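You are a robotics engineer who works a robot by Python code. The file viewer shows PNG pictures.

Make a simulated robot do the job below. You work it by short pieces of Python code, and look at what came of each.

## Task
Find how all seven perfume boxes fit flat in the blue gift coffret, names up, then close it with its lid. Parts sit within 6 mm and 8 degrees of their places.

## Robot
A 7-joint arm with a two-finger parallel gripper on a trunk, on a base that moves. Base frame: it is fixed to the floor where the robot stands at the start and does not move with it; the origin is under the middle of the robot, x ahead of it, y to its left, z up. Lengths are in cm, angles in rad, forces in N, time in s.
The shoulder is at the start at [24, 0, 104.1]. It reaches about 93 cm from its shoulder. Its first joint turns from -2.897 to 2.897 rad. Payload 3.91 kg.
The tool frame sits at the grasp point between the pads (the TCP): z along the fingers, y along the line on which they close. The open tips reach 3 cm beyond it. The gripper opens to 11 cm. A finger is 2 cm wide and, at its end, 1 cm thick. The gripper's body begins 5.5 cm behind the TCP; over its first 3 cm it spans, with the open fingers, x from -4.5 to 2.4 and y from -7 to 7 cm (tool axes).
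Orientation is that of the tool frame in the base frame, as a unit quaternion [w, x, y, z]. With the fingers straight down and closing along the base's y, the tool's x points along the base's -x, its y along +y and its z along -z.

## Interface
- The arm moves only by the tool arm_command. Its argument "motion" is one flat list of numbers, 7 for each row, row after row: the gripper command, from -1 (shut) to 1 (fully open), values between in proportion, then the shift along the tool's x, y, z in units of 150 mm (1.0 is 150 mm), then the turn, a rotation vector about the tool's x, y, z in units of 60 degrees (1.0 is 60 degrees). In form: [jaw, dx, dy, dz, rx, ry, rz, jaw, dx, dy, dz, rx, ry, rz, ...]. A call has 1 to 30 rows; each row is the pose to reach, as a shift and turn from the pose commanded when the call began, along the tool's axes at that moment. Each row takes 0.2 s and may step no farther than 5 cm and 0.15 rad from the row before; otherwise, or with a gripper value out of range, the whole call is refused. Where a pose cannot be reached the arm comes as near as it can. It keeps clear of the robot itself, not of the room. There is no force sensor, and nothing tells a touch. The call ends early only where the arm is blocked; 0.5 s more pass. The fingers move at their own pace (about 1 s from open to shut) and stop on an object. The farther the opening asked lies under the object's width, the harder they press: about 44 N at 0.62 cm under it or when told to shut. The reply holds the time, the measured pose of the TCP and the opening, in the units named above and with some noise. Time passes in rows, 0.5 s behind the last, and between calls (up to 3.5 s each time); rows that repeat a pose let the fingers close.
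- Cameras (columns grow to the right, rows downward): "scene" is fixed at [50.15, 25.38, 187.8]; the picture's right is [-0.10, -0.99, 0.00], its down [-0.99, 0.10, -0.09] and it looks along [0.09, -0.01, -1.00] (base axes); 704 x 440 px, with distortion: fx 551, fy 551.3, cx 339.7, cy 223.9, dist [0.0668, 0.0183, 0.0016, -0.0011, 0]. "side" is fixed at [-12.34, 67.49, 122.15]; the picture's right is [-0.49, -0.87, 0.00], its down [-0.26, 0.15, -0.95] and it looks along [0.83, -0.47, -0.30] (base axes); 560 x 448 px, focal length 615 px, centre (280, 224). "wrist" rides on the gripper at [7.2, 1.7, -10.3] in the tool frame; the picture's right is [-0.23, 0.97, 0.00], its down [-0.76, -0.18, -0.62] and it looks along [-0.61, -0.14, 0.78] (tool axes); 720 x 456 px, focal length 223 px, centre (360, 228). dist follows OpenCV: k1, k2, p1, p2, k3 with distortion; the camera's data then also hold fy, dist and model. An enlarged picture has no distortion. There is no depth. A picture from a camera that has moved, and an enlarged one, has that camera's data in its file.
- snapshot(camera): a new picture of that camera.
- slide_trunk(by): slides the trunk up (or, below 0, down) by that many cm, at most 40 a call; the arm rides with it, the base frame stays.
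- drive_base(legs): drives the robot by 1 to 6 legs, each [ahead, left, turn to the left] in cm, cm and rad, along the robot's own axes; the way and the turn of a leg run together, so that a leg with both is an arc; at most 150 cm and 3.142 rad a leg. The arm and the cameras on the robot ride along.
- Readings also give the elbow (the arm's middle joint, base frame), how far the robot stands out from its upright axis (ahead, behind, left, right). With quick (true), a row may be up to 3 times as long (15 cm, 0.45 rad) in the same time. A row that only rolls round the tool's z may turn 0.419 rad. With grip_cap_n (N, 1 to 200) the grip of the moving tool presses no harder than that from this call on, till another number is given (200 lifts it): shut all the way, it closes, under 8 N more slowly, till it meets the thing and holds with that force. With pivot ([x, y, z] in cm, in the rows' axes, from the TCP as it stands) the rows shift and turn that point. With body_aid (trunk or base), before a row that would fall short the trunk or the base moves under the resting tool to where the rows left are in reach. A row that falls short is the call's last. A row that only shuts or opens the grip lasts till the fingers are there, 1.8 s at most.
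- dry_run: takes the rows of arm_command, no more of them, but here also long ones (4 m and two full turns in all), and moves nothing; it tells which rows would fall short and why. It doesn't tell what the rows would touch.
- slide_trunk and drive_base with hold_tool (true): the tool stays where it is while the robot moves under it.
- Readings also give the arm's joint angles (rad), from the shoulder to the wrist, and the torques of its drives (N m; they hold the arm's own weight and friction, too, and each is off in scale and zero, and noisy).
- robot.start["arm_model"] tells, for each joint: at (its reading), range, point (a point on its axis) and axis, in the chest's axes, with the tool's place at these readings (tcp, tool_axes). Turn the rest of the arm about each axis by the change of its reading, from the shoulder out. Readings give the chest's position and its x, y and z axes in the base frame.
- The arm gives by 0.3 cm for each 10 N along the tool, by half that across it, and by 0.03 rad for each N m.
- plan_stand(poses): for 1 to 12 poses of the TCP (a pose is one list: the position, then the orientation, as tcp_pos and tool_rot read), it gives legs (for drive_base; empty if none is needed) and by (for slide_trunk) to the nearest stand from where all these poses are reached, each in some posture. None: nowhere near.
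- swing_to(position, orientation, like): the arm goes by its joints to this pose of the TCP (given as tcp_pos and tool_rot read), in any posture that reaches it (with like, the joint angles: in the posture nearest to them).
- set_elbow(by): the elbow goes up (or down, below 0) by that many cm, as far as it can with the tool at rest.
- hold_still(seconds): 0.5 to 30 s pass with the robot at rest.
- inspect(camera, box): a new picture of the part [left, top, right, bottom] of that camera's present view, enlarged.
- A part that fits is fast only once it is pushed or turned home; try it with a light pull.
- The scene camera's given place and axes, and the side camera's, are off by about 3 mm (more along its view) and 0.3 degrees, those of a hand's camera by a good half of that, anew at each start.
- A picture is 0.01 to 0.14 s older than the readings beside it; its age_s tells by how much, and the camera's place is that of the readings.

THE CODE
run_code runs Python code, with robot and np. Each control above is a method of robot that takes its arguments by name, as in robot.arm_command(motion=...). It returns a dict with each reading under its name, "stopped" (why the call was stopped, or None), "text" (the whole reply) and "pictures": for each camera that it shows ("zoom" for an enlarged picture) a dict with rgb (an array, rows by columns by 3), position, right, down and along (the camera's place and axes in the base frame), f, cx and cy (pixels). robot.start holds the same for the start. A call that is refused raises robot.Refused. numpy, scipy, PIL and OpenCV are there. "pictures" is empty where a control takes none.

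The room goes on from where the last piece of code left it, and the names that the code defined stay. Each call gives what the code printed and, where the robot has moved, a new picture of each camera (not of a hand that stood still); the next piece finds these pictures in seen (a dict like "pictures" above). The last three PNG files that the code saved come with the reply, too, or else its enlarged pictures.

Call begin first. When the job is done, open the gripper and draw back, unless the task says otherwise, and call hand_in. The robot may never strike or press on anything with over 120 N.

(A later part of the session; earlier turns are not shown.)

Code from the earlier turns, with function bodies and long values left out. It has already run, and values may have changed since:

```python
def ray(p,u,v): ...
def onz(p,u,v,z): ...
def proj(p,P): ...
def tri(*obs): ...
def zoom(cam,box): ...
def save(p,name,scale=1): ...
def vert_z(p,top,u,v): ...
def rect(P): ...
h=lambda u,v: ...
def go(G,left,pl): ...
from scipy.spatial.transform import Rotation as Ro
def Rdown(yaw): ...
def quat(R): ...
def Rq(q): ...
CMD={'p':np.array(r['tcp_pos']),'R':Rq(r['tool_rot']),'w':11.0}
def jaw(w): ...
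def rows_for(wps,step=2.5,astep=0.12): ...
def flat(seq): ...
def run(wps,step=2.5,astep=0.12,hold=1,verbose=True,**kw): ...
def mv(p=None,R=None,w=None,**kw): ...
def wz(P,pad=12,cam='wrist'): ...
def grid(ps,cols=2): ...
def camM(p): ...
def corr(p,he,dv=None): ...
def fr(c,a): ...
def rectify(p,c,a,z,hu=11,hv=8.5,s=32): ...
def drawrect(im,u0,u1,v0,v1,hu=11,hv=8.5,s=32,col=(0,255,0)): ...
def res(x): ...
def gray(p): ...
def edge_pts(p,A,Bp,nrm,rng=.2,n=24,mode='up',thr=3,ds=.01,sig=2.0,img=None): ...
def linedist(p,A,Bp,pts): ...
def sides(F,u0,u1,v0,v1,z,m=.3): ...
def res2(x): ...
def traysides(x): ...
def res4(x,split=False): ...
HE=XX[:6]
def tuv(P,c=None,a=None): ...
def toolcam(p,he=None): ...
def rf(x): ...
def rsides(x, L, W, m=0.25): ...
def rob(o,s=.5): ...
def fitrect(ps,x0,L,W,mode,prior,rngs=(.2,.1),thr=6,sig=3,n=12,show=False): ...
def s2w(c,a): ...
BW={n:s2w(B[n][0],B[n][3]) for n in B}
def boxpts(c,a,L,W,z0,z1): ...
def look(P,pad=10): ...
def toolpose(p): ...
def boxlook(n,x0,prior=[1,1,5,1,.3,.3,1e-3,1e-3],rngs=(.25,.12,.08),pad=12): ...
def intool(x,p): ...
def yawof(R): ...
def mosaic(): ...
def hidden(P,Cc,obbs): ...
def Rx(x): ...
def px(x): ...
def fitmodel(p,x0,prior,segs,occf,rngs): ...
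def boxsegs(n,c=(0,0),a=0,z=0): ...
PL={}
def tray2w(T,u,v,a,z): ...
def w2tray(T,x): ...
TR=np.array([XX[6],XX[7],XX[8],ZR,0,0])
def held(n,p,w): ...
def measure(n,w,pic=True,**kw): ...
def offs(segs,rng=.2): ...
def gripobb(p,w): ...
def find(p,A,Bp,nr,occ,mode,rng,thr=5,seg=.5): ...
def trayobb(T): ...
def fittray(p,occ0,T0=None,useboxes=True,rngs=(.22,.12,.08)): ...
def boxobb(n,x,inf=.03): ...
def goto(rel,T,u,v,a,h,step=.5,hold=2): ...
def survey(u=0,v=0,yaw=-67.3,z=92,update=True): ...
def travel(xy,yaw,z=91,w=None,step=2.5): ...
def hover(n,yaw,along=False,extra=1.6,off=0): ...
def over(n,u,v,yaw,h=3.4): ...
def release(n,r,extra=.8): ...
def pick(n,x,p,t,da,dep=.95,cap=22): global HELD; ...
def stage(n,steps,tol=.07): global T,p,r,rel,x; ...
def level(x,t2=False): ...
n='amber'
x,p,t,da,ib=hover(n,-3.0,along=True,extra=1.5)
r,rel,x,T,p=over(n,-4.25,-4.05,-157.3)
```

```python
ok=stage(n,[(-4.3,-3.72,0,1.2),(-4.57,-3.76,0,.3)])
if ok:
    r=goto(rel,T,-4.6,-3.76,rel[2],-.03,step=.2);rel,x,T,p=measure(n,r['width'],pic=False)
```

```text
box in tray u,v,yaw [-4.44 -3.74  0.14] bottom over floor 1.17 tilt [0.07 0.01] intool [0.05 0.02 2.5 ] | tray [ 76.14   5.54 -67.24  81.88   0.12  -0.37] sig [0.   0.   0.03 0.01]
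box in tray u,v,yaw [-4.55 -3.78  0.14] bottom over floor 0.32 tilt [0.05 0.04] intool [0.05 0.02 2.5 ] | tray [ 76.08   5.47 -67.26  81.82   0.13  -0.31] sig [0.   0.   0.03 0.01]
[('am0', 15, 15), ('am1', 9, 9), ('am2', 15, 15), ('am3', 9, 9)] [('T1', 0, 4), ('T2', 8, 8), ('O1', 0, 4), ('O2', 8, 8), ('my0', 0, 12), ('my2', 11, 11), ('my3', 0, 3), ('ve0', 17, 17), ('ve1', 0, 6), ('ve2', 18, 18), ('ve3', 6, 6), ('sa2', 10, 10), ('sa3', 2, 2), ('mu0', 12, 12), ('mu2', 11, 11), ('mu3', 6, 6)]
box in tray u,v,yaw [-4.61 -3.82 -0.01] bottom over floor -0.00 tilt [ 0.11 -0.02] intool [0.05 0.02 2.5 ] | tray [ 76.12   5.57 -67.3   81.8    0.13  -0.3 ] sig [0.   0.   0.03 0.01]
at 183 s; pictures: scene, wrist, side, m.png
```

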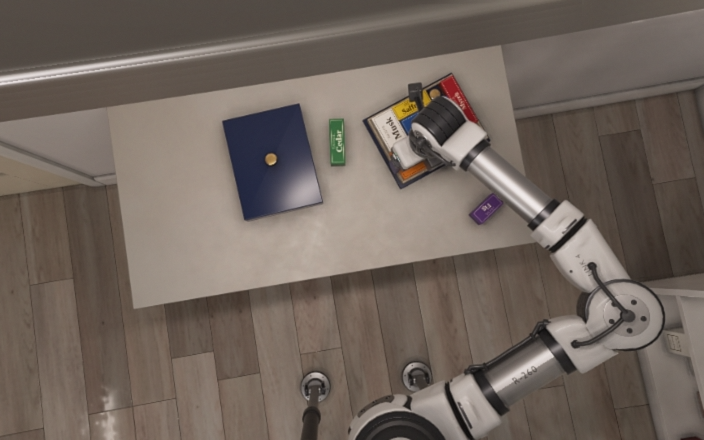

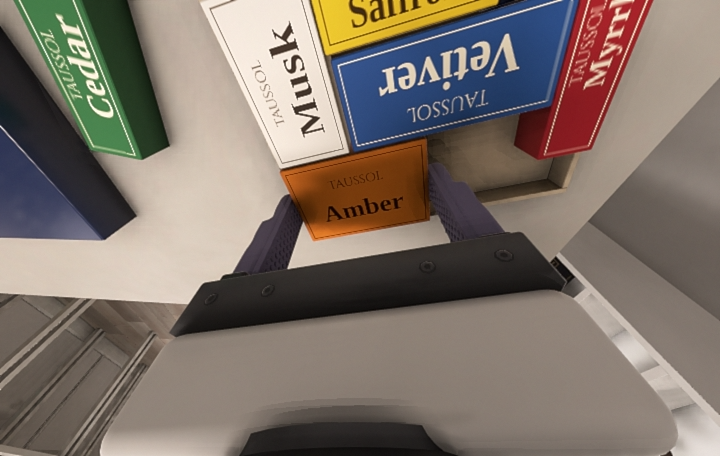

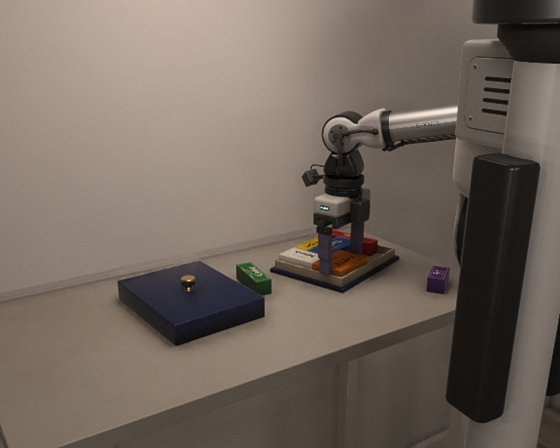

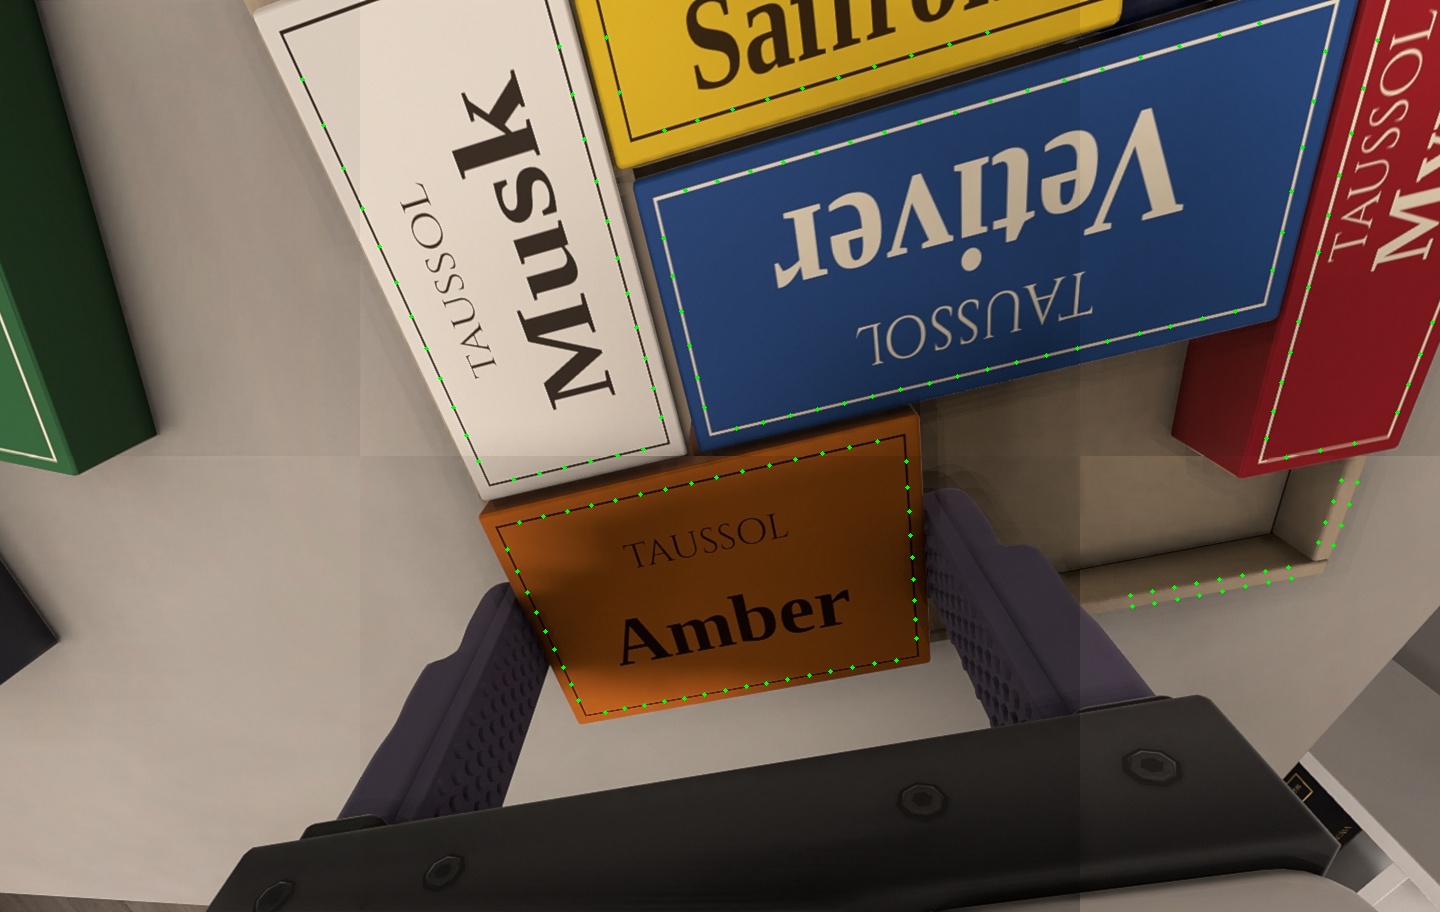

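```python
release(n,r)
T,p=survey(0,0,-67.3,z=94)
T,p=survey(1,-1,-247.3,z=93)
```

```text
box in tray u,v,yaw [-4.61 -3.82  0.02] bottom over floor -0.01 tilt [ 0.05 -0.04] intool [0.06 0.02 2.5 ] | tray [ 76.12   5.58 -67.31  81.8    0.15  -0.31] sig [0.   0.   0.03 0.01]
tray [ 75.97   5.51 -67.44  81.7   -0.15  -0.03] [0.01 0.   0.03 0.01] [('T0', 5, 5), ('T1', 5, 5), ('T2', 16, 16), ('T3', 2, 14), ('O0', 35, 35), ('O1', 3, 3), ('O2', 16, 16), ('O3', 18, 18), ('P0', 37, 37), ('P3', 21, 21)]
myrrh [ 7.6   1.54 89.74  1.18] tilt [0.43 0.03] sig [0.02 0.04 0.59 0.05] [18, 3, 18, 3]
vetiver [0.92 1.49 0.1  1.13] tilt [-0.02 -0.27] sig [0.01 0.01 0.09 0.04] [18, 6, 18, 6]
saffron [-0.72  5.31 -0.12  1.08] tilt [-0.22 -0.29] sig [0.02 0.02 0.19 0.08] [12, 3, 12, 3]
musk [-6.71  3.01 90.09  1.12] tilt [ 0.04 -0.03] sig [0.01 0.01 0.1  0.03] [12, 6, 12, 6]
amber [-4.6  -3.82  0.04  1.13] tilt [-0.1  -0.03] sig [0.01 0.01 0.13 0.03] [15, 9, 15, 9]
tray [ 75.93   5.61 -67.42  81.8    0.03  -0.03] [0.01 0.01 0.04 0.02] [('T0', 5, 5), ('T1', 5, 5), ('T2', 18, 18), ('O0', 3, 3), ('O1', 6, 6), ('O2', 28, 35), ('O3', 4, 4), ('B1', 3, 3)]
myrrh [ 7.63  1.58 89.95  1.1 ] tilt [ 0.51 -0.3 ] sig [0.05 0.03 0.27 0.1 ] [18, 3, 18, 3]
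vetiver [0.91 1.51 0.2  1.16] tilt [-0.24 -0.  ] sig [0.02 0.02 0.28 0.04] [18, 6, 18, 6]
saffron [-0.75  5.33  0.01  1.11] tilt [-0.24  0.  ] sig [0.04 0.02 0.57 0.07] [12, 3, 12, 3]
musk [-6.73  3.02 90.21  1.14] tilt [ 0.02 -0.01] sig [0.03 0.03 0.25 0.08] [3, 4, 12, 6]
amber [-4.59 -3.81  0.19  1.15] tilt [0.   0.08] sig [0.01 0.01 0.1  0.03] [15, 9, 15, 9]
at 194 s; pictures: scene, wrist, side, s.png
```

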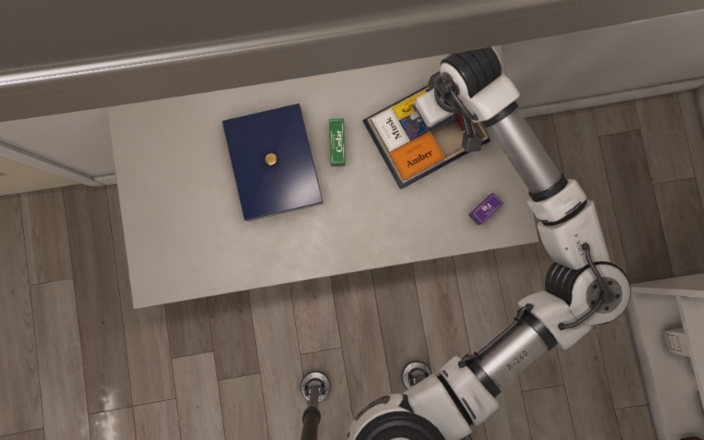

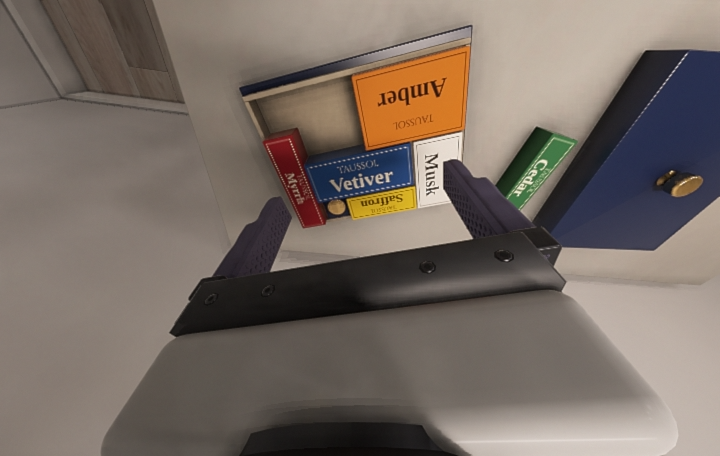

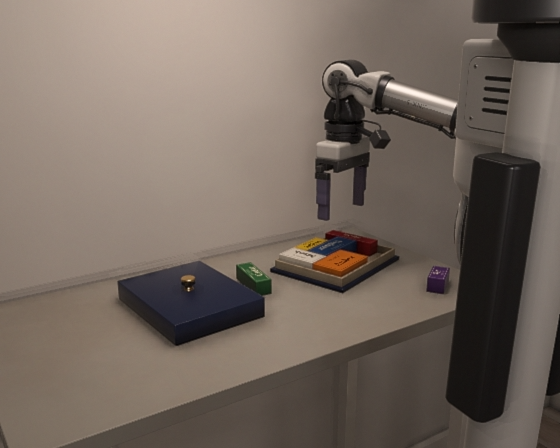

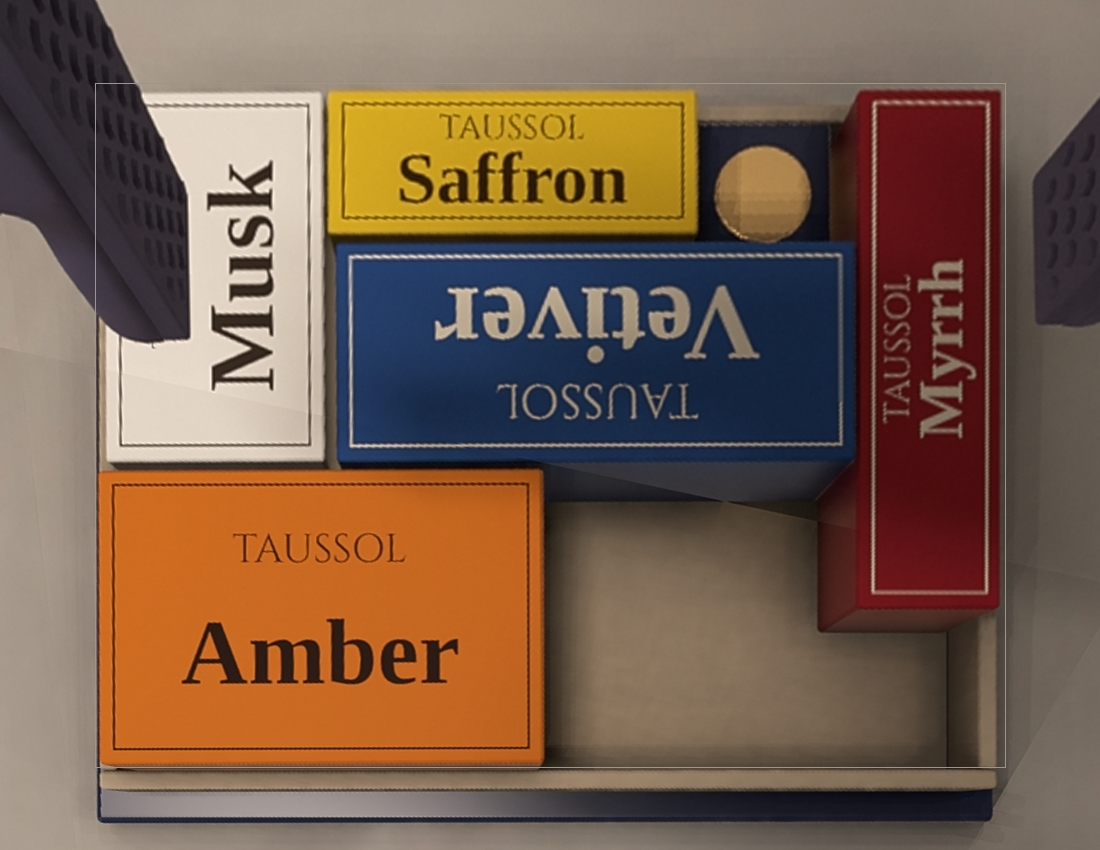

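```python
r0=robot.hold_still(seconds=.5);print(r0['text']);print(yawof(Rq(r0['tool_rot'])),CMD)
r1=robot.arm_command(motion=[1,0,0,0,0,0,0]);print(r1['text']);print(yawof(Rq(r1['tool_rot'])))
```

```text
time_s: 194.0
tcp_pos: [75.72, 4.82, 93.48]
tool_rot: [-0.001, -0.205, 0.979, 0.002]
width: 11.0
joint angles: [1.1, 1.587, -1.332, 1.644, -1.531, 1.808, -3.005]
joint torques: [0.45, 18.7, 6.18, 1.83, 0.2, 0.01, 0.12]
elbow: [44.13, -10.75, 105.4]
trunk travel left (down, up): [-55.5, 12.7]
robot x, y, heading: [0.88, 19.82, -0.005]
stands out: [80.0, 34.0, 34.0, 37.3]
chest position: [14.76, 20.09, 104.07]
chest axes: [[1.0, -0.0016, 0.0], [0.0016, 1.0, 0.0], [0.0, 0.0, 1.0]]
23.65354874706751 {'p': array([75.52,  4.22, 93.  ]), 'R': array([[ 0.39, -0.92,  0.  ],
       [-0.92, -0.39,  0.  ],
       [ 0.  ,  0.  , -1.  ]]), 'w': 11}
time_s: 194.3
tcp_pos: [75.72, 4.82, 93.48]
tool_rot: [-0.001, -0.205, 0.979, 0.002]
width: 11.0
joint angles: [1.1, 1.587, -1.332, 1.644, -1.531, 1.808, -3.005]
joint torques: [0.5, 19.12, 5.81, 1.78, 0.25, 0.03, 0.13]
elbow: [44.13, -10.75, 105.4]
joints allow a turn about the tool's z of: [6.109, 0.0]
trunk travel left (down, up): [-55.5, 12.7]
robot x, y, heading: [0.88, 19.82, -0.005]
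stands out: [80.0, 34.0, 34.0, 37.3]
chest position: [14.76, 20.09, 104.07]
chest axes: [[1.0, -0.0016, 0.0], [0.0016, 1.0, 0.0], [0.0, 0.0, 1.0]]
23.65354874706751
at 194 s; pictures: scene, wrist, side
```

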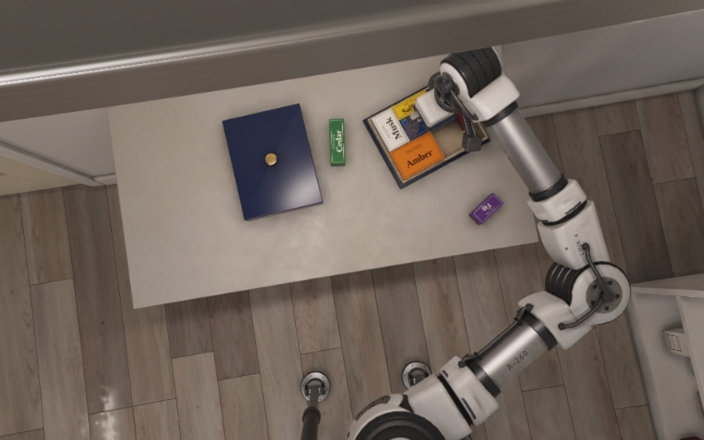

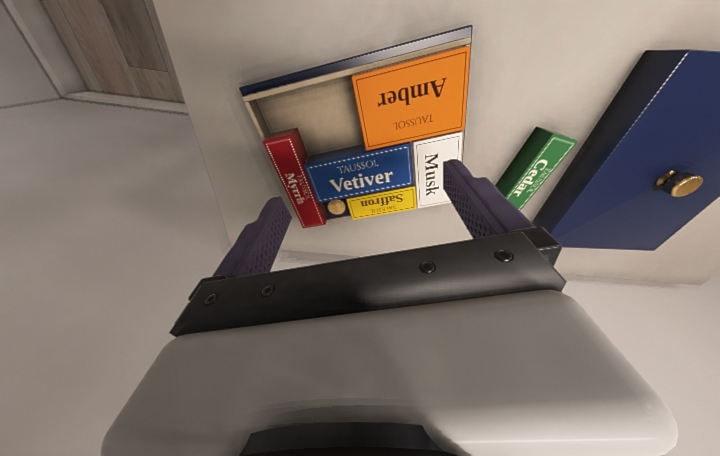

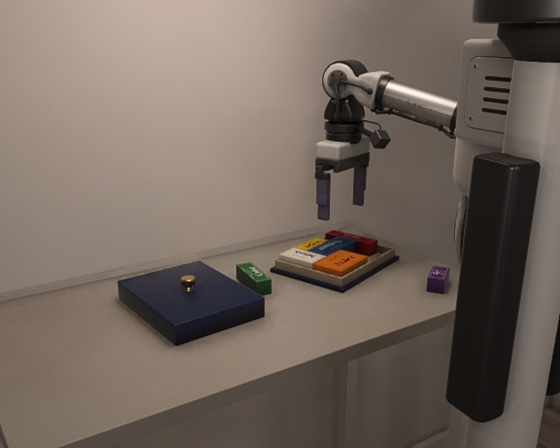

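```python
CMD.update(p=np.array(r1['tcp_pos']),R=Rq(r1['tool_rot']),w=11)
_run=run
def run(*a,**k):
    r=_run(*a,**k)
    e=np.linalg.norm(np.array(r['tcp_pos'])-CMD['p']);er=np.degrees(Ro.from_matrix(Rq(r['tool_rot'])@CMD['R'].T).magnitude())
    if e>1.2 or er>2: print(r['text']);raise RuntimeError('pose off %.2f %.2f'%(e,er))
    return r
E=[]
for pp,y in [([75,6,93],0),([74,10,93],-15),([75,14,92],-30),([74,18,92],-20),([75,21,92],-4)]:
    r=mv(p=np.array(pp,float),R=Rdown(y),hold=2);tp,tR=toolpose(corr(r['pictures']['wrist'] if 'wrist' in r['pictures'] else robot.snapshot(camera='wrist')['pictures']['wrist'],HE))
    E.append(np.r_[(tp+r['tcp_pos'])/2-CMD['p'],np.degrees(Ro.from_matrix(Rq(r['tool_rot'])@CMD['R'].T).as_rotvec()+Ro.from_matrix(tR@CMD['R'].T).as_rotvec())/2])
E=np.array(E);print(E,E.mean(0))
e=E.mean(0);CMD['p']=CMD['p']+e[:3];CMD['R']=Ro.from_rotvec(np.radians(e[3:])).as_matrix()@CMD['R']
PL.update(myrrh=(7.6,1.55,89.75),vetiver=(.91,1.5,.1),saffron=(-.73,5.31,-.08),musk=(-6.71,3.01,90.1),amber=(-4.6,-3.82,.08))
n='cedar';BW[n]=(np.array([75.3,23.35]),-3.6)
x,p,t,da,ib=hover(n,-3.6,extra=1.4);save(p['rgb'][:,360:1800],'h.png')
```

```text
tcp [75.0, 6.04, 92.99] err [ 0.    0.04 -0.01] rot err [-0.11 -0.23  0.23] w 11.0 q [ 1.12  1.64 -1.39  1.7  -1.48  1.74 -2.56] elb [43.66, -10.63, 107.16]
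tcp [74.07, 10.19, 93.04] err [0.07 0.19 0.04] rot err [-0.39 -0.3   0.41] w 11.0 q [ 1.08  1.66 -1.39  1.77 -1.46  1.73 -2.19] elb [44.53, -10.0, 107.44]
tcp [75.02, 14.05, 92.22] err [0.02 0.05 0.22] rot err [ 0.08 -0.14  0.34] w 11.0 q [ 1.    1.66 -1.42  1.76 -1.45  1.7  -1.86] elb [46.83, -8.19, 107.89]
tcp [73.95, 18.0, 91.97] err [-0.05  0.   -0.03] rot err [-0.04 -0.23  0.3 ] w 11.0 q [ 0.95  1.66 -1.42  1.81 -1.45  1.7  -1.93] elb [48.41, -7.03, 107.72]
tcp [74.87, 20.85, 92.11] err [-0.13 -0.15  0.11] rot err [ 0.11 -0.    0.45] w 11.0 q [ 0.88  1.66 -1.42  1.78 -1.45  1.7  -2.16] elb [50.05, -5.11, 107.51]
[[-0.02  0.   -0.   -0.06 -0.24  0.22]
 [ 0.01  0.21  0.08 -0.31 -0.25  0.4 ]
 [-0.02  0.02  0.23  0.1  -0.16  0.36]
 [-0.02  0.    0.06 -0.01 -0.23  0.31]
 [-0.2  -0.1   0.14  0.13 -0.04  0.41]] [-0.05  0.03  0.1  -0.03 -0.18  0.34]
tcp [75.24, 23.47, 86.88] err [-0.06  0.12 -0.12] rot err [0.   0.11 0.05] w 4.48 q [ 0.83  1.6  -1.5   1.78 -1.52  1.63 -2.12] elb [51.68, -3.94, 105.05]
[75.14 23.34 -3.63 82.22  0.01 -0.06] [('ce0', 15, 15), ('ce1', 3, 3), ('ce2', 15, 15), ('ce3', 3, 3)] intool [-0.01 -0.02  4.81] dyaw -0.06211419571521759
at 203 s; pictures: scene, wrist, side, h.png
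```

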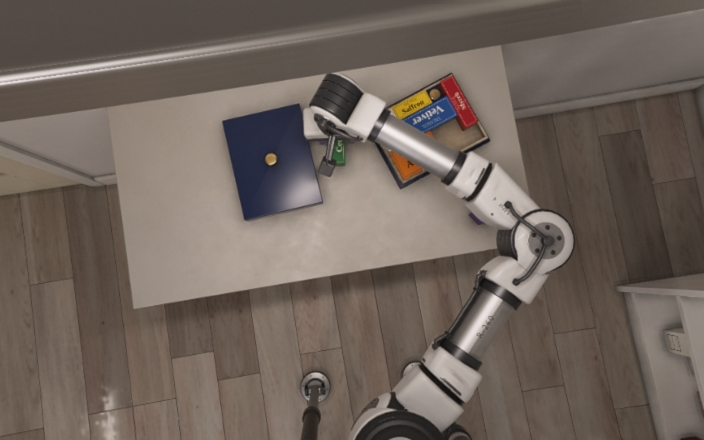

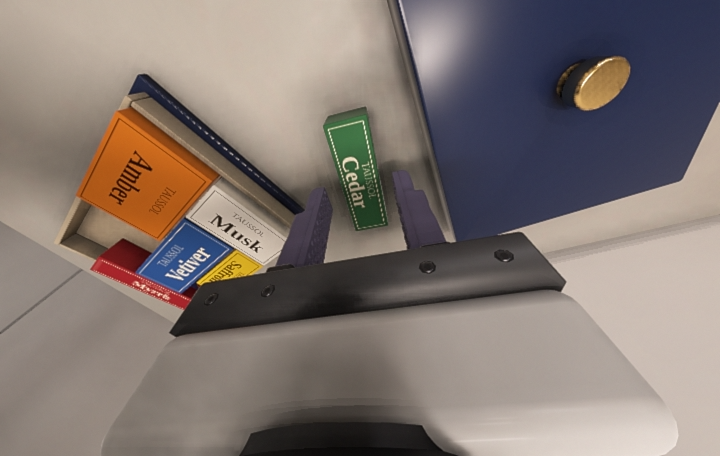

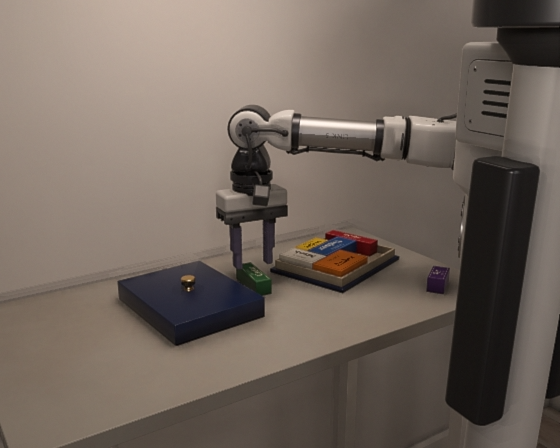

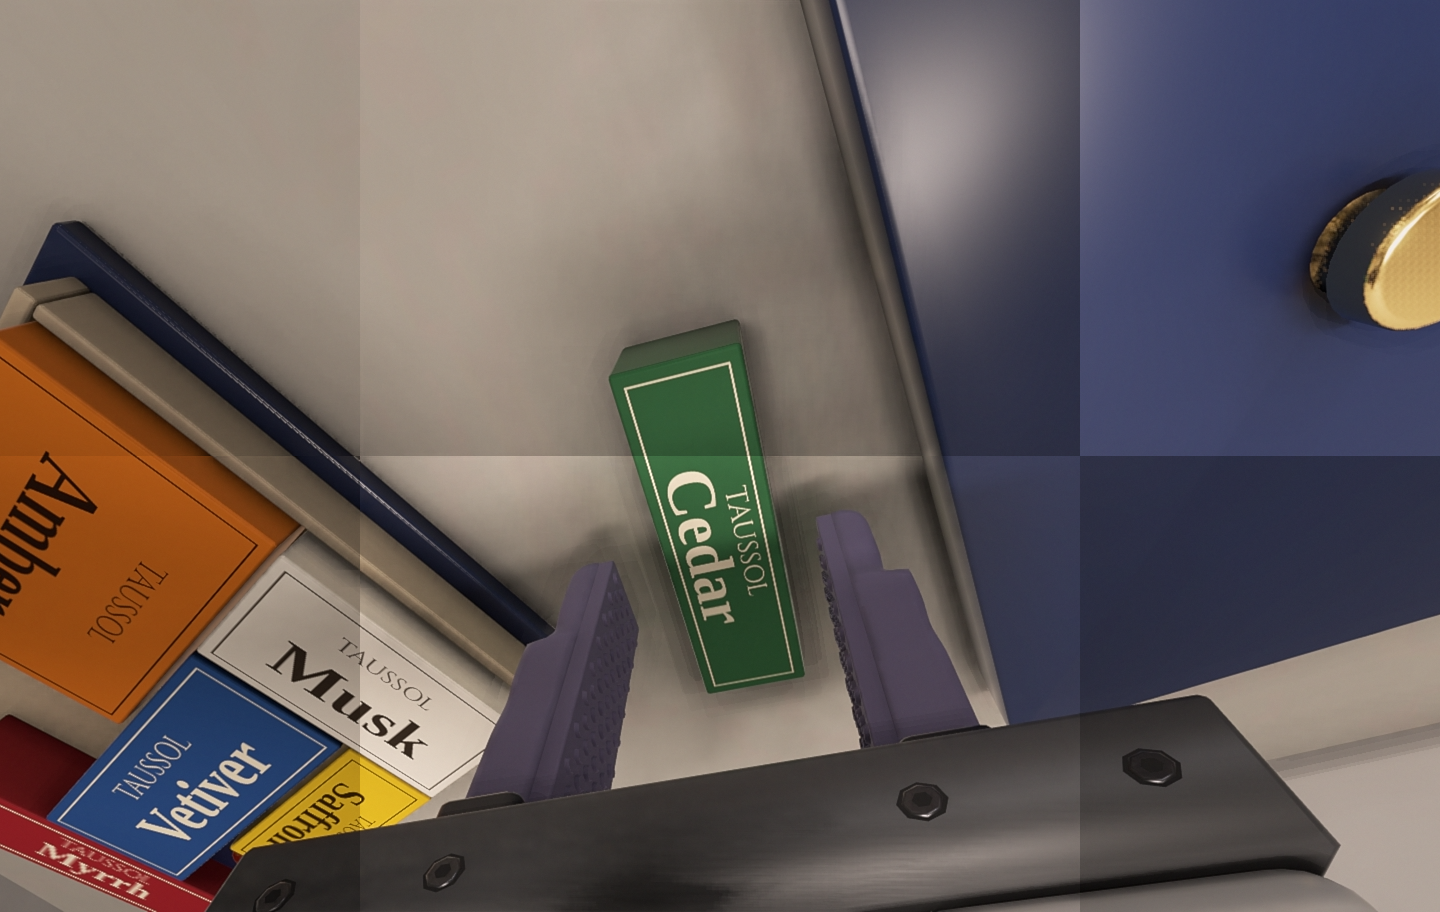

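```python
r=pick(n,x,p,t,da,dep=.92)
r,rel,x,T,p=over(n,4.75,-5.55,-67.3)
```

```text
w 4.27 [75.18 23.31 -3.71 82.13  0.02 -0.08] intool [-0.03 -0.    2.56] dyaw -0.04 [15, 3, 15, 3]
w 2.83 [75.18 23.31 -3.61 82.1   0.15 -0.39] intool [-0.04 -0.    2.57] dyaw 0.06 [10, 3, 15, 3]
w 2.83 [75.12 23.19 -3.61 85.73  0.09 -0.44] intool [-0.04 -0.    2.57] dyaw 0.06 [10, 3, 15, 3]
tcp [72.71, -1.02, 88.81] err [-0.05 -0.06 -0.13] rot err [-0.25  0.03 -0.02] w 2.83 q [ 1.26  1.63 -1.48  1.7  -1.5   1.65 -1.52] elb [38.87, -13.03, 106.32]
box in tray u,v,yaw [ 4.84 -5.52  0.17] bottom over floor 3.30 tilt [ 0.14 -0.82] intool [-0.04 -0.    2.57] | tray [ 76.06   5.63 -67.41  81.7   -0.08  -0.22] sig [0.   0.   0.03 0.01]
[('ce0', 10, 10), ('ce1', 3, 3), ('ce2', 15, 15), ('ce3', 3, 3)] [('T0', 0, 4), ('O0', 5, 5), ('O2', 11, 11), ('B1', 1, 2), ('P2', 13, 13), ('my0', 15, 15), ('my1', 3, 3), ('my2', 14, 14), ('ve0', 16, 16), ('ve1', 6, 6), ('ve2', 18, 18), ('sa0', 9, 9), ('sa1', 3, 3), ('sa2', 10, 10), ('am0', 6, 6), ('am1', 9, 9), ('am2', 9, 9)]
at 214 s; pictures: scene, wrist, side, m.png
```

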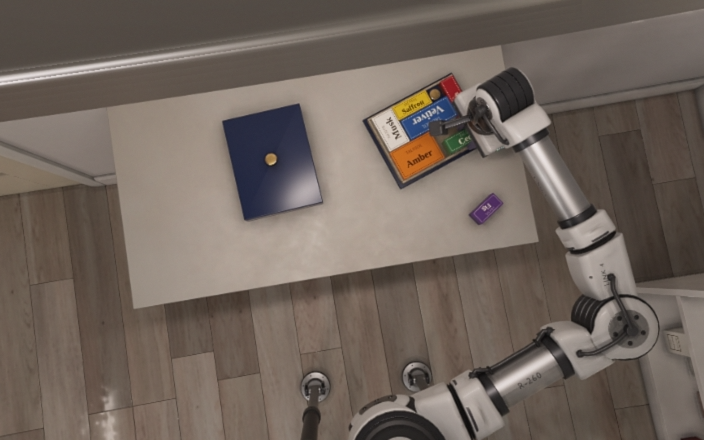

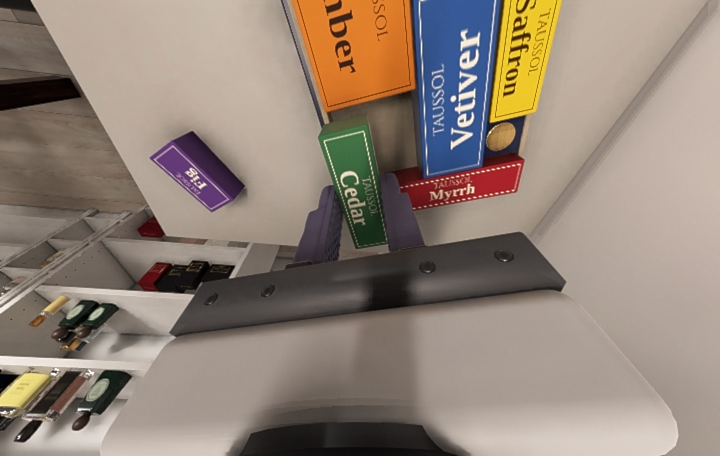

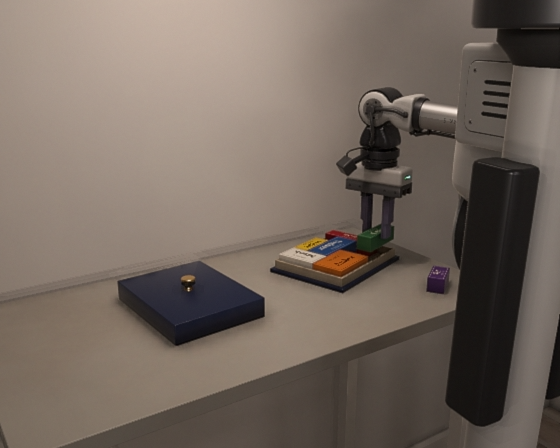

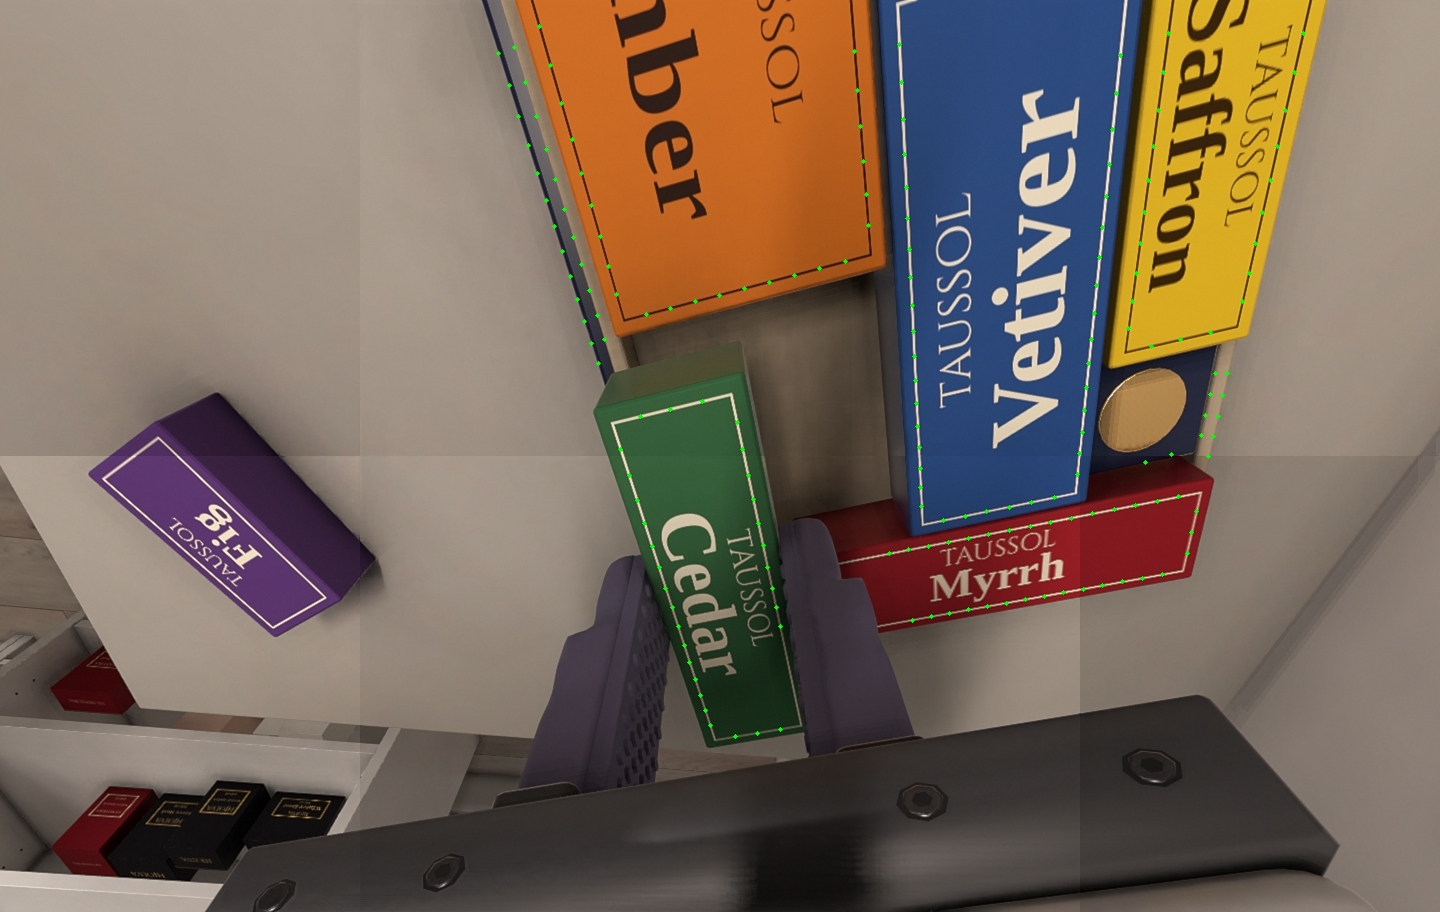

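```python
ok=stage(n,[(4.75,-5.55,0,2.15),(4.4,-5.19,0,2.0,.06,.06)])
if ok: ok=stage(n,[(4.4,-5.2,0,1.25),(4.47,-5.32,0,.3)])
```

```text
box in tray u,v,yaw [ 4.68 -5.58  0.18] bottom over floor 2.09 tilt [ 0.2  -0.68] intool [-0.04 -0.    2.57] | tray [ 76.     5.59 -67.31  81.78  -0.05  -0.16] sig [0.   0.   0.03 0.01]
box in tray u,v,yaw [ 4.5  -5.18  0.15] bottom over floor 2.07 tilt [ 0.05 -0.65] intool [-0.04 -0.    2.57] | tray [ 76.04   5.67 -67.39  81.79  -0.15  -0.11] sig [0.   0.   0.03 0.01]
[('ce0', 10, 10), ('ce1', 3, 3), ('ce2', 15, 15), ('ce3', 3, 3)] [('T0', 0, 4), ('O0', 5, 5), ('O2', 12, 12), ('P2', 14, 14), ('my0', 14, 14), ('my1', 3, 3), ('my2', 13, 13), ('ve0', 17, 17), ('ve1', 6, 6), ('ve2', 18, 18), ('sa0', 9, 9), ('sa1', 3, 3), ('sa2', 10, 10), ('am0', 7, 7), ('am1', 9, 9), ('am2', 9, 9)]
box in tray u,v,yaw [ 4.36 -5.22  0.16] bottom over floor 2.05 tilt [ 0.16 -0.71] intool [-0.04 -0.    2.57] | tray [ 75.85   5.62 -67.3   81.78  -0.06  -0.15] sig [0.   0.   0.03 0.01]
[('ce0', 10, 10), ('ce1', 3, 3), ('ce2', 15, 15), ('ce3', 3, 3)] [('T0', 0, 4), ('O0', 5, 5), ('O2', 12, 12), ('P2', 14, 14), ('my0', 14, 14), ('my1', 3, 3), ('my2', 13, 13), ('ve0', 17, 17), ('ve1', 6, 6), ('ve2', 18, 18), ('sa0', 9, 9), ('sa1', 3, 3), ('sa2', 10, 10), ('am0', 7, 7), ('am1', 9, 9), ('am2', 9, 9)]
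box in tray u,v,yaw [ 4.38 -5.27  0.15] bottom over floor 1.31 tilt [ 0.1  -0.75] intool [-0.04 -0.    2.57] | tray [ 76.1    5.58 -67.28  81.82  -0.07  -0.17] sig [0.   0.   0.03 0.  ]
box in tray u,v,yaw [ 4.38 -5.26  0.17] bottom over floor 0.21 tilt [ 0.01 -0.78] intool [-0.04 -0.    2.57] | tray [ 75.97   5.51 -67.44  81.73  -0.15  -0.21] sig [0.   0.   0.03 0.  ]
[('ce0', 10, 10), ('ce1', 3, 3), ('ce2', 15, 15), ('ce3', 3, 3)] [('T0', 0, 4), ('O0', 5, 5), ('O2', 20, 20), ('P2', 21, 21), ('my0', 14, 14), ('my1', 3, 3), ('my2', 13, 13), ('ve0', 17, 17), ('ve1', 6, 6), ('ve2', 18, 18), ('sa0', 9, 9), ('sa1', 3, 3), ('sa2', 10, 10), ('am0', 6, 6), ('am1', 9, 9), ('am2', 9, 9)]
at 219 s; pictures: scene, wrist, side, m.png
```

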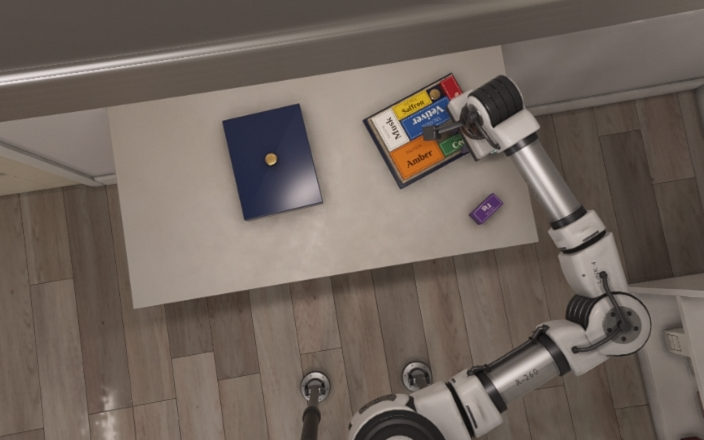

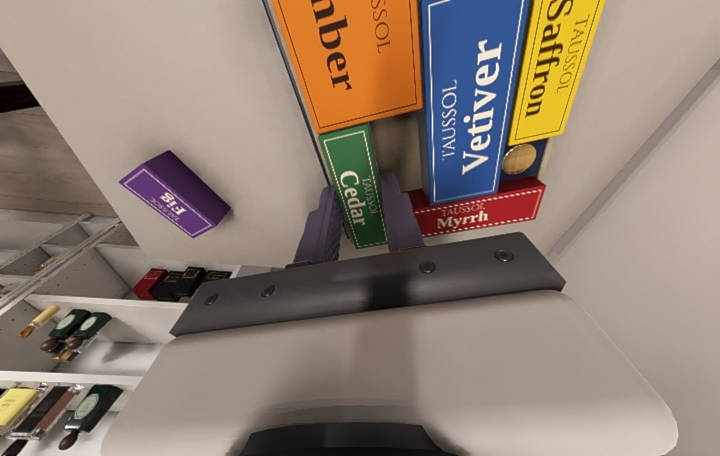

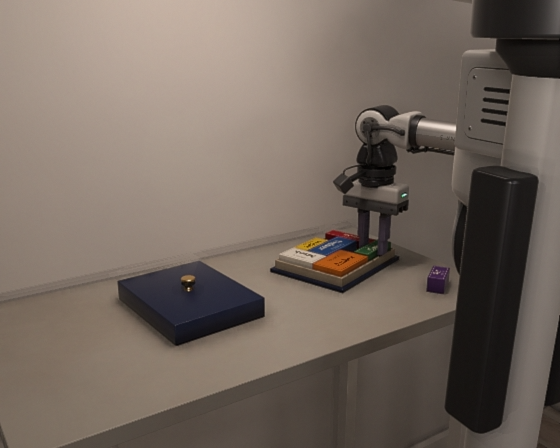

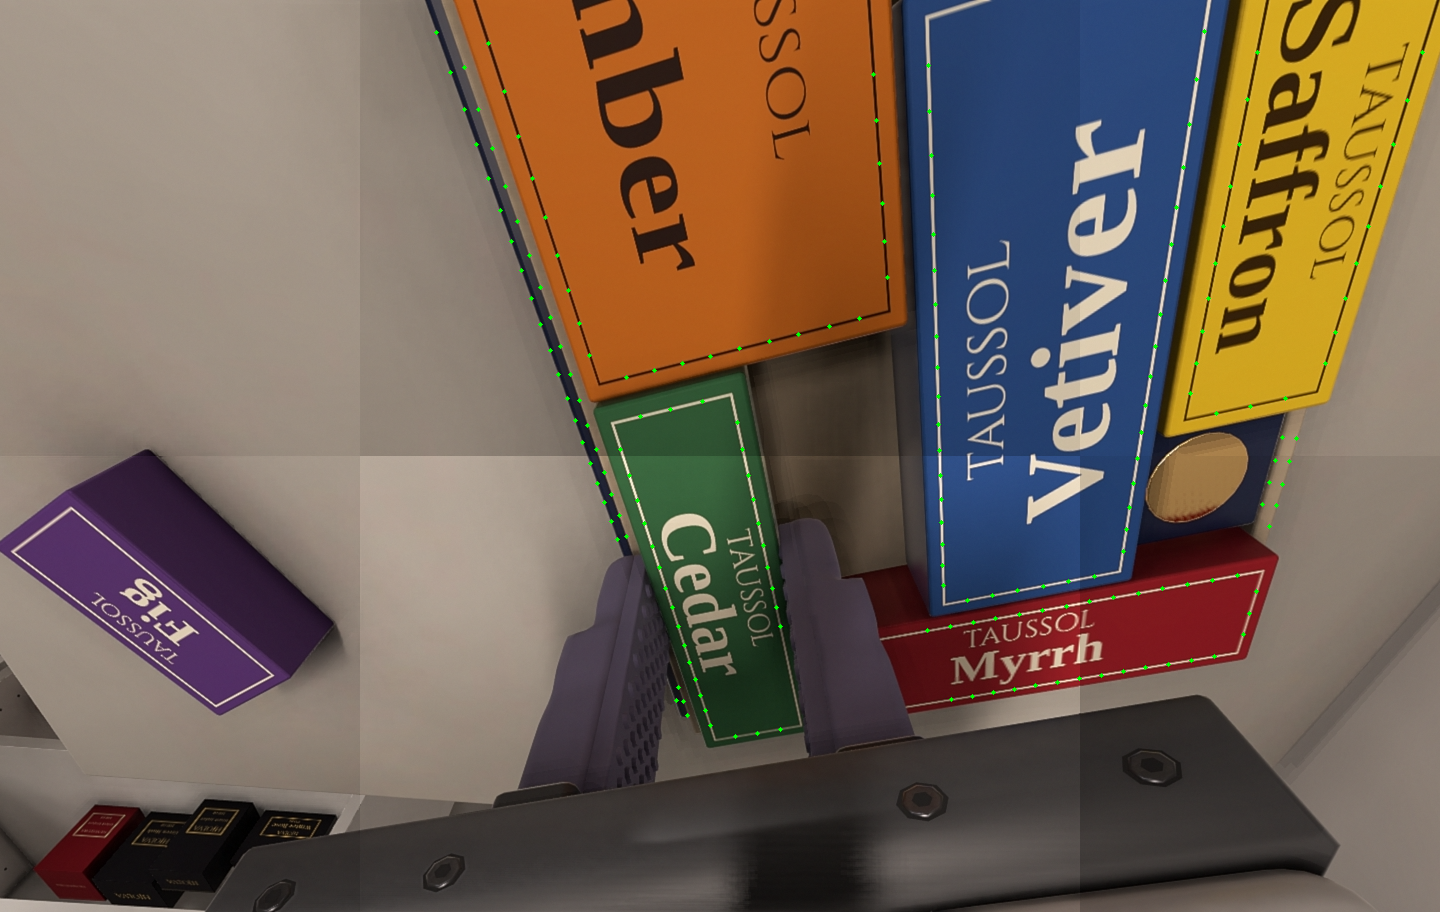

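```python
r=goto(rel,T,4.47,-5.36,rel[2],-.02,step=.15);rel,x,T,p=measure(n,r['width'],pic=False)
release(n,r)
T,p=survey(1,-1,-67.3,z=93)
```

```text
box in tray u,v,yaw [ 4.56 -5.36  0.18] bottom over floor -0.06 tilt [ 0.16 -0.72] intool [-0.04 -0.    2.57] | tray [ 76.02   5.66 -67.41  81.8   -0.04  -0.21] sig [0.   0.   0.03 0.  ]
box in tray u,v,yaw [ 4.57 -5.36  0.18] bottom over floor -0.09 tilt [ 0.17 -0.53] intool [-0.05 -0.    2.59] | tray [ 76.02   5.66 -67.4   81.8   -0.03  -0.2 ] sig [0.   0.   0.03 0.  ]
tray [ 75.91   5.46 -67.48  81.76  -0.13  -0.03] [0.02 0.02 0.07 0.1 ] [('O0', 21, 21), ('O3', 7, 7), ('P0', 23, 23), ('P3', 9, 9)]
myrrh [ 7.58  1.56 89.82  1.18] tilt [0.43 0.  ] sig [0.02 0.04 0.58 0.06] [18, 2, 18, 3]
vetiver [0.9  1.51 0.13 1.12] tilt [-0.07 -0.32] sig [0.01 0.01 0.09 0.04] [18, 6, 18, 6]
saffron [-0.74  5.32 -0.12  1.07] tilt [-0.47 -0.41] sig [0.02 0.01 0.21 0.07] [12, 3, 12, 3]
musk [-6.73  3.02 90.14  1.1 ] tilt [ 0.03 -0.02] sig [0.01 0.01 0.12 0.03] [5, 5, 12, 6]
amber [-4.61 -3.82  0.05  1.12] tilt [-0.13 -0.08] sig [0.01 0.01 0.11 0.03] [15, 9, 15, 9]
cedar [ 4.55 -5.37  0.18  1.08] tilt [ 0.25 -0.29] sig [0.01 0.06 0.21 0.1 ] [15, 3, 15, 3]
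at 225 s; pictures: scene, wrist, side, s.png
```

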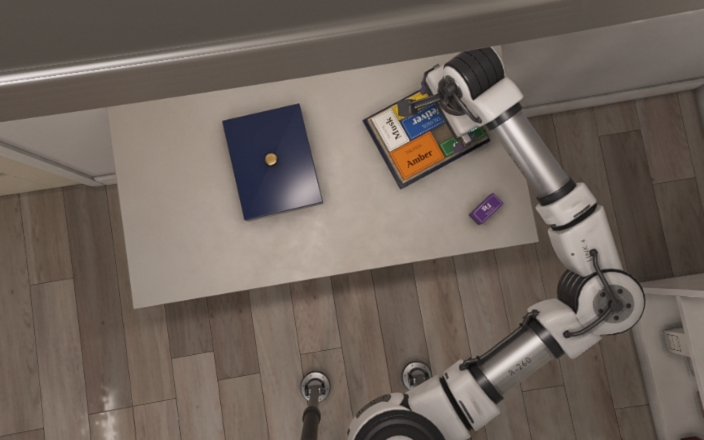

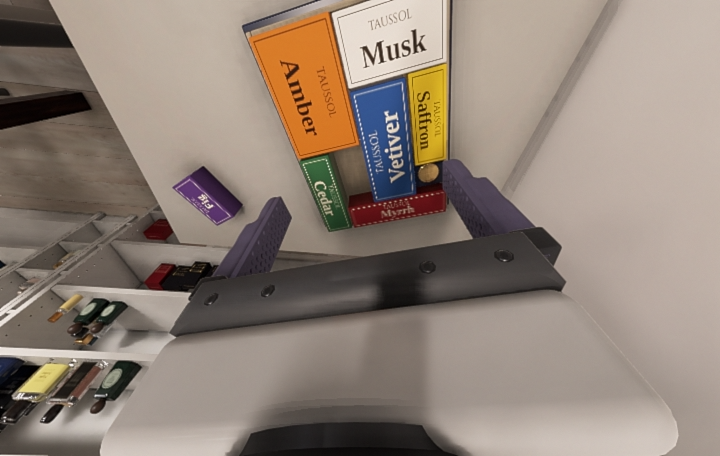

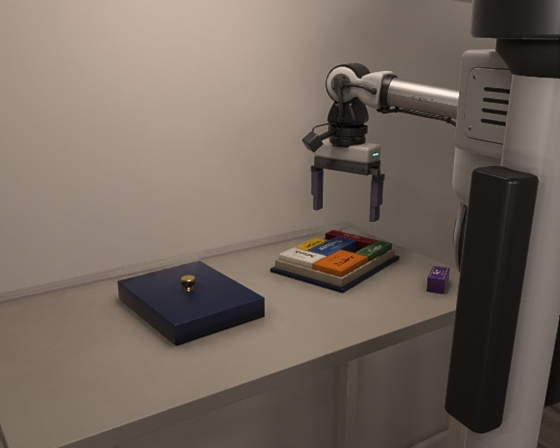

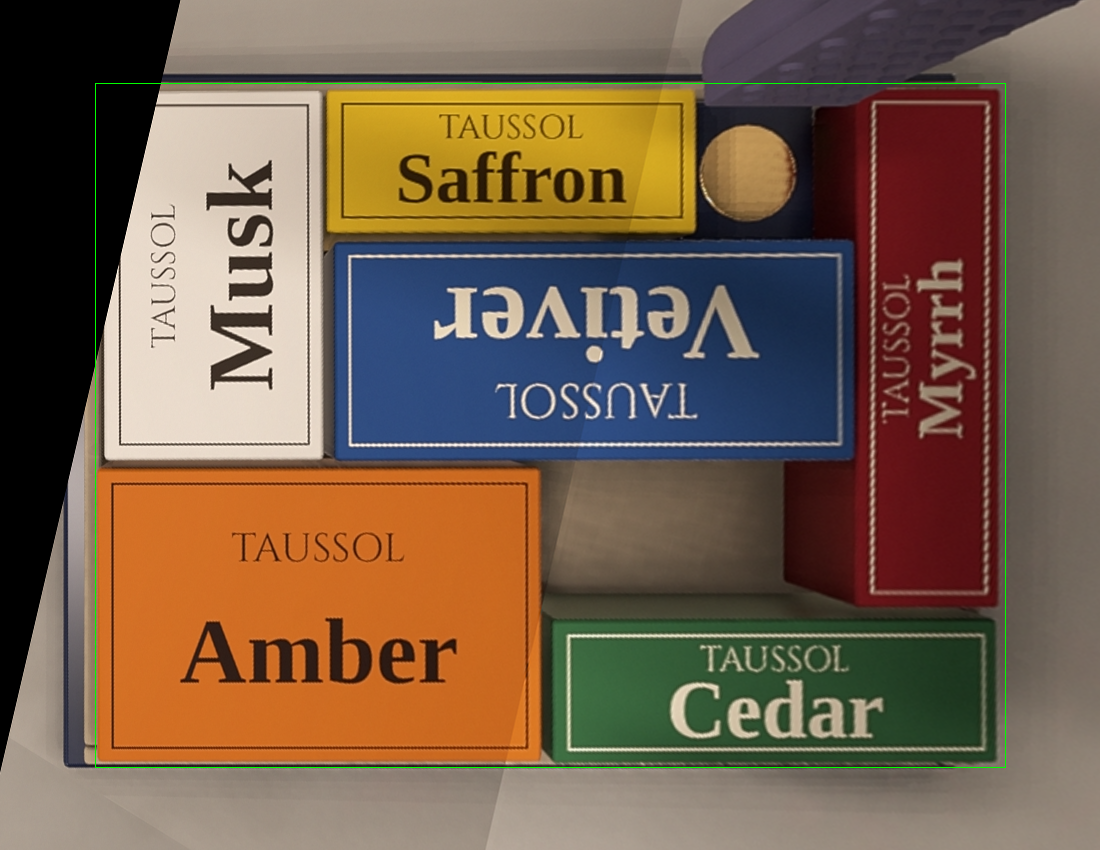

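```python
PL.update(myrrh=(7.59,1.55,89.78),vetiver=(.91,1.5,.1),saffron=(-.73,5.31,-.08),musk=(-6.71,3.01,90.1),amber=(-4.6,-3.82,.06),cedar=(4.56,-5.36,.18))
TR[:4]=[76.02,5.58,-67.35,81.8]
n='fig';BW[n]=(BW[n][0]+[0.1,0.05],BW[n][1]+.2)
x,p,t,da,ib=hover(n,-52.3,extra=1.4);save(p['rgb'][:,360:1800],'h.png')
assert min(i[1]/i[2] for i in ib)>.8 and len(ib)==4
r=pick(n,x,p,t,da,dep=.62)
```

```text
tcp [59.11, -4.01, 86.86] err [-0.16  0.   -0.14] rot err [-0.15 -0.05  0.35] w 4.29 q [ 1.66  1.58 -1.45  2.09 -1.51  1.67 -1.79] elb [25.37, -16.46, 103.61]
[ 59.31  -3.98 -52.28  82.07   0.01  -0.02] [('fi0', 9, 9), ('fi1', 3, 3), ('fi2', 9, 9), ('fi3', 3, 3)] intool [-0.08  0.07  4.89] dyaw -0.24564702633295354
w 4.29 [ 59.13  -4.1  -52.27  82.03   0.01  -0.02] intool [0.06 0.01 2.87] dyaw 0.27 [9, 3, 9, 3]
w 2.83 [ 59.13  -4.1  -52.24  82.02   0.07  -0.18] intool [0.06 0.01 2.89] dyaw 0.29 [7, 3, 9, 3]
w 2.83 [ 59.18  -3.96 -52.27  85.59   0.09  -0.31] intool [0.05 0.01 2.89] dyaw 0.29 [7, 3, 9, 3]
at 234 s; pictures: scene, wrist, side, h.png
```

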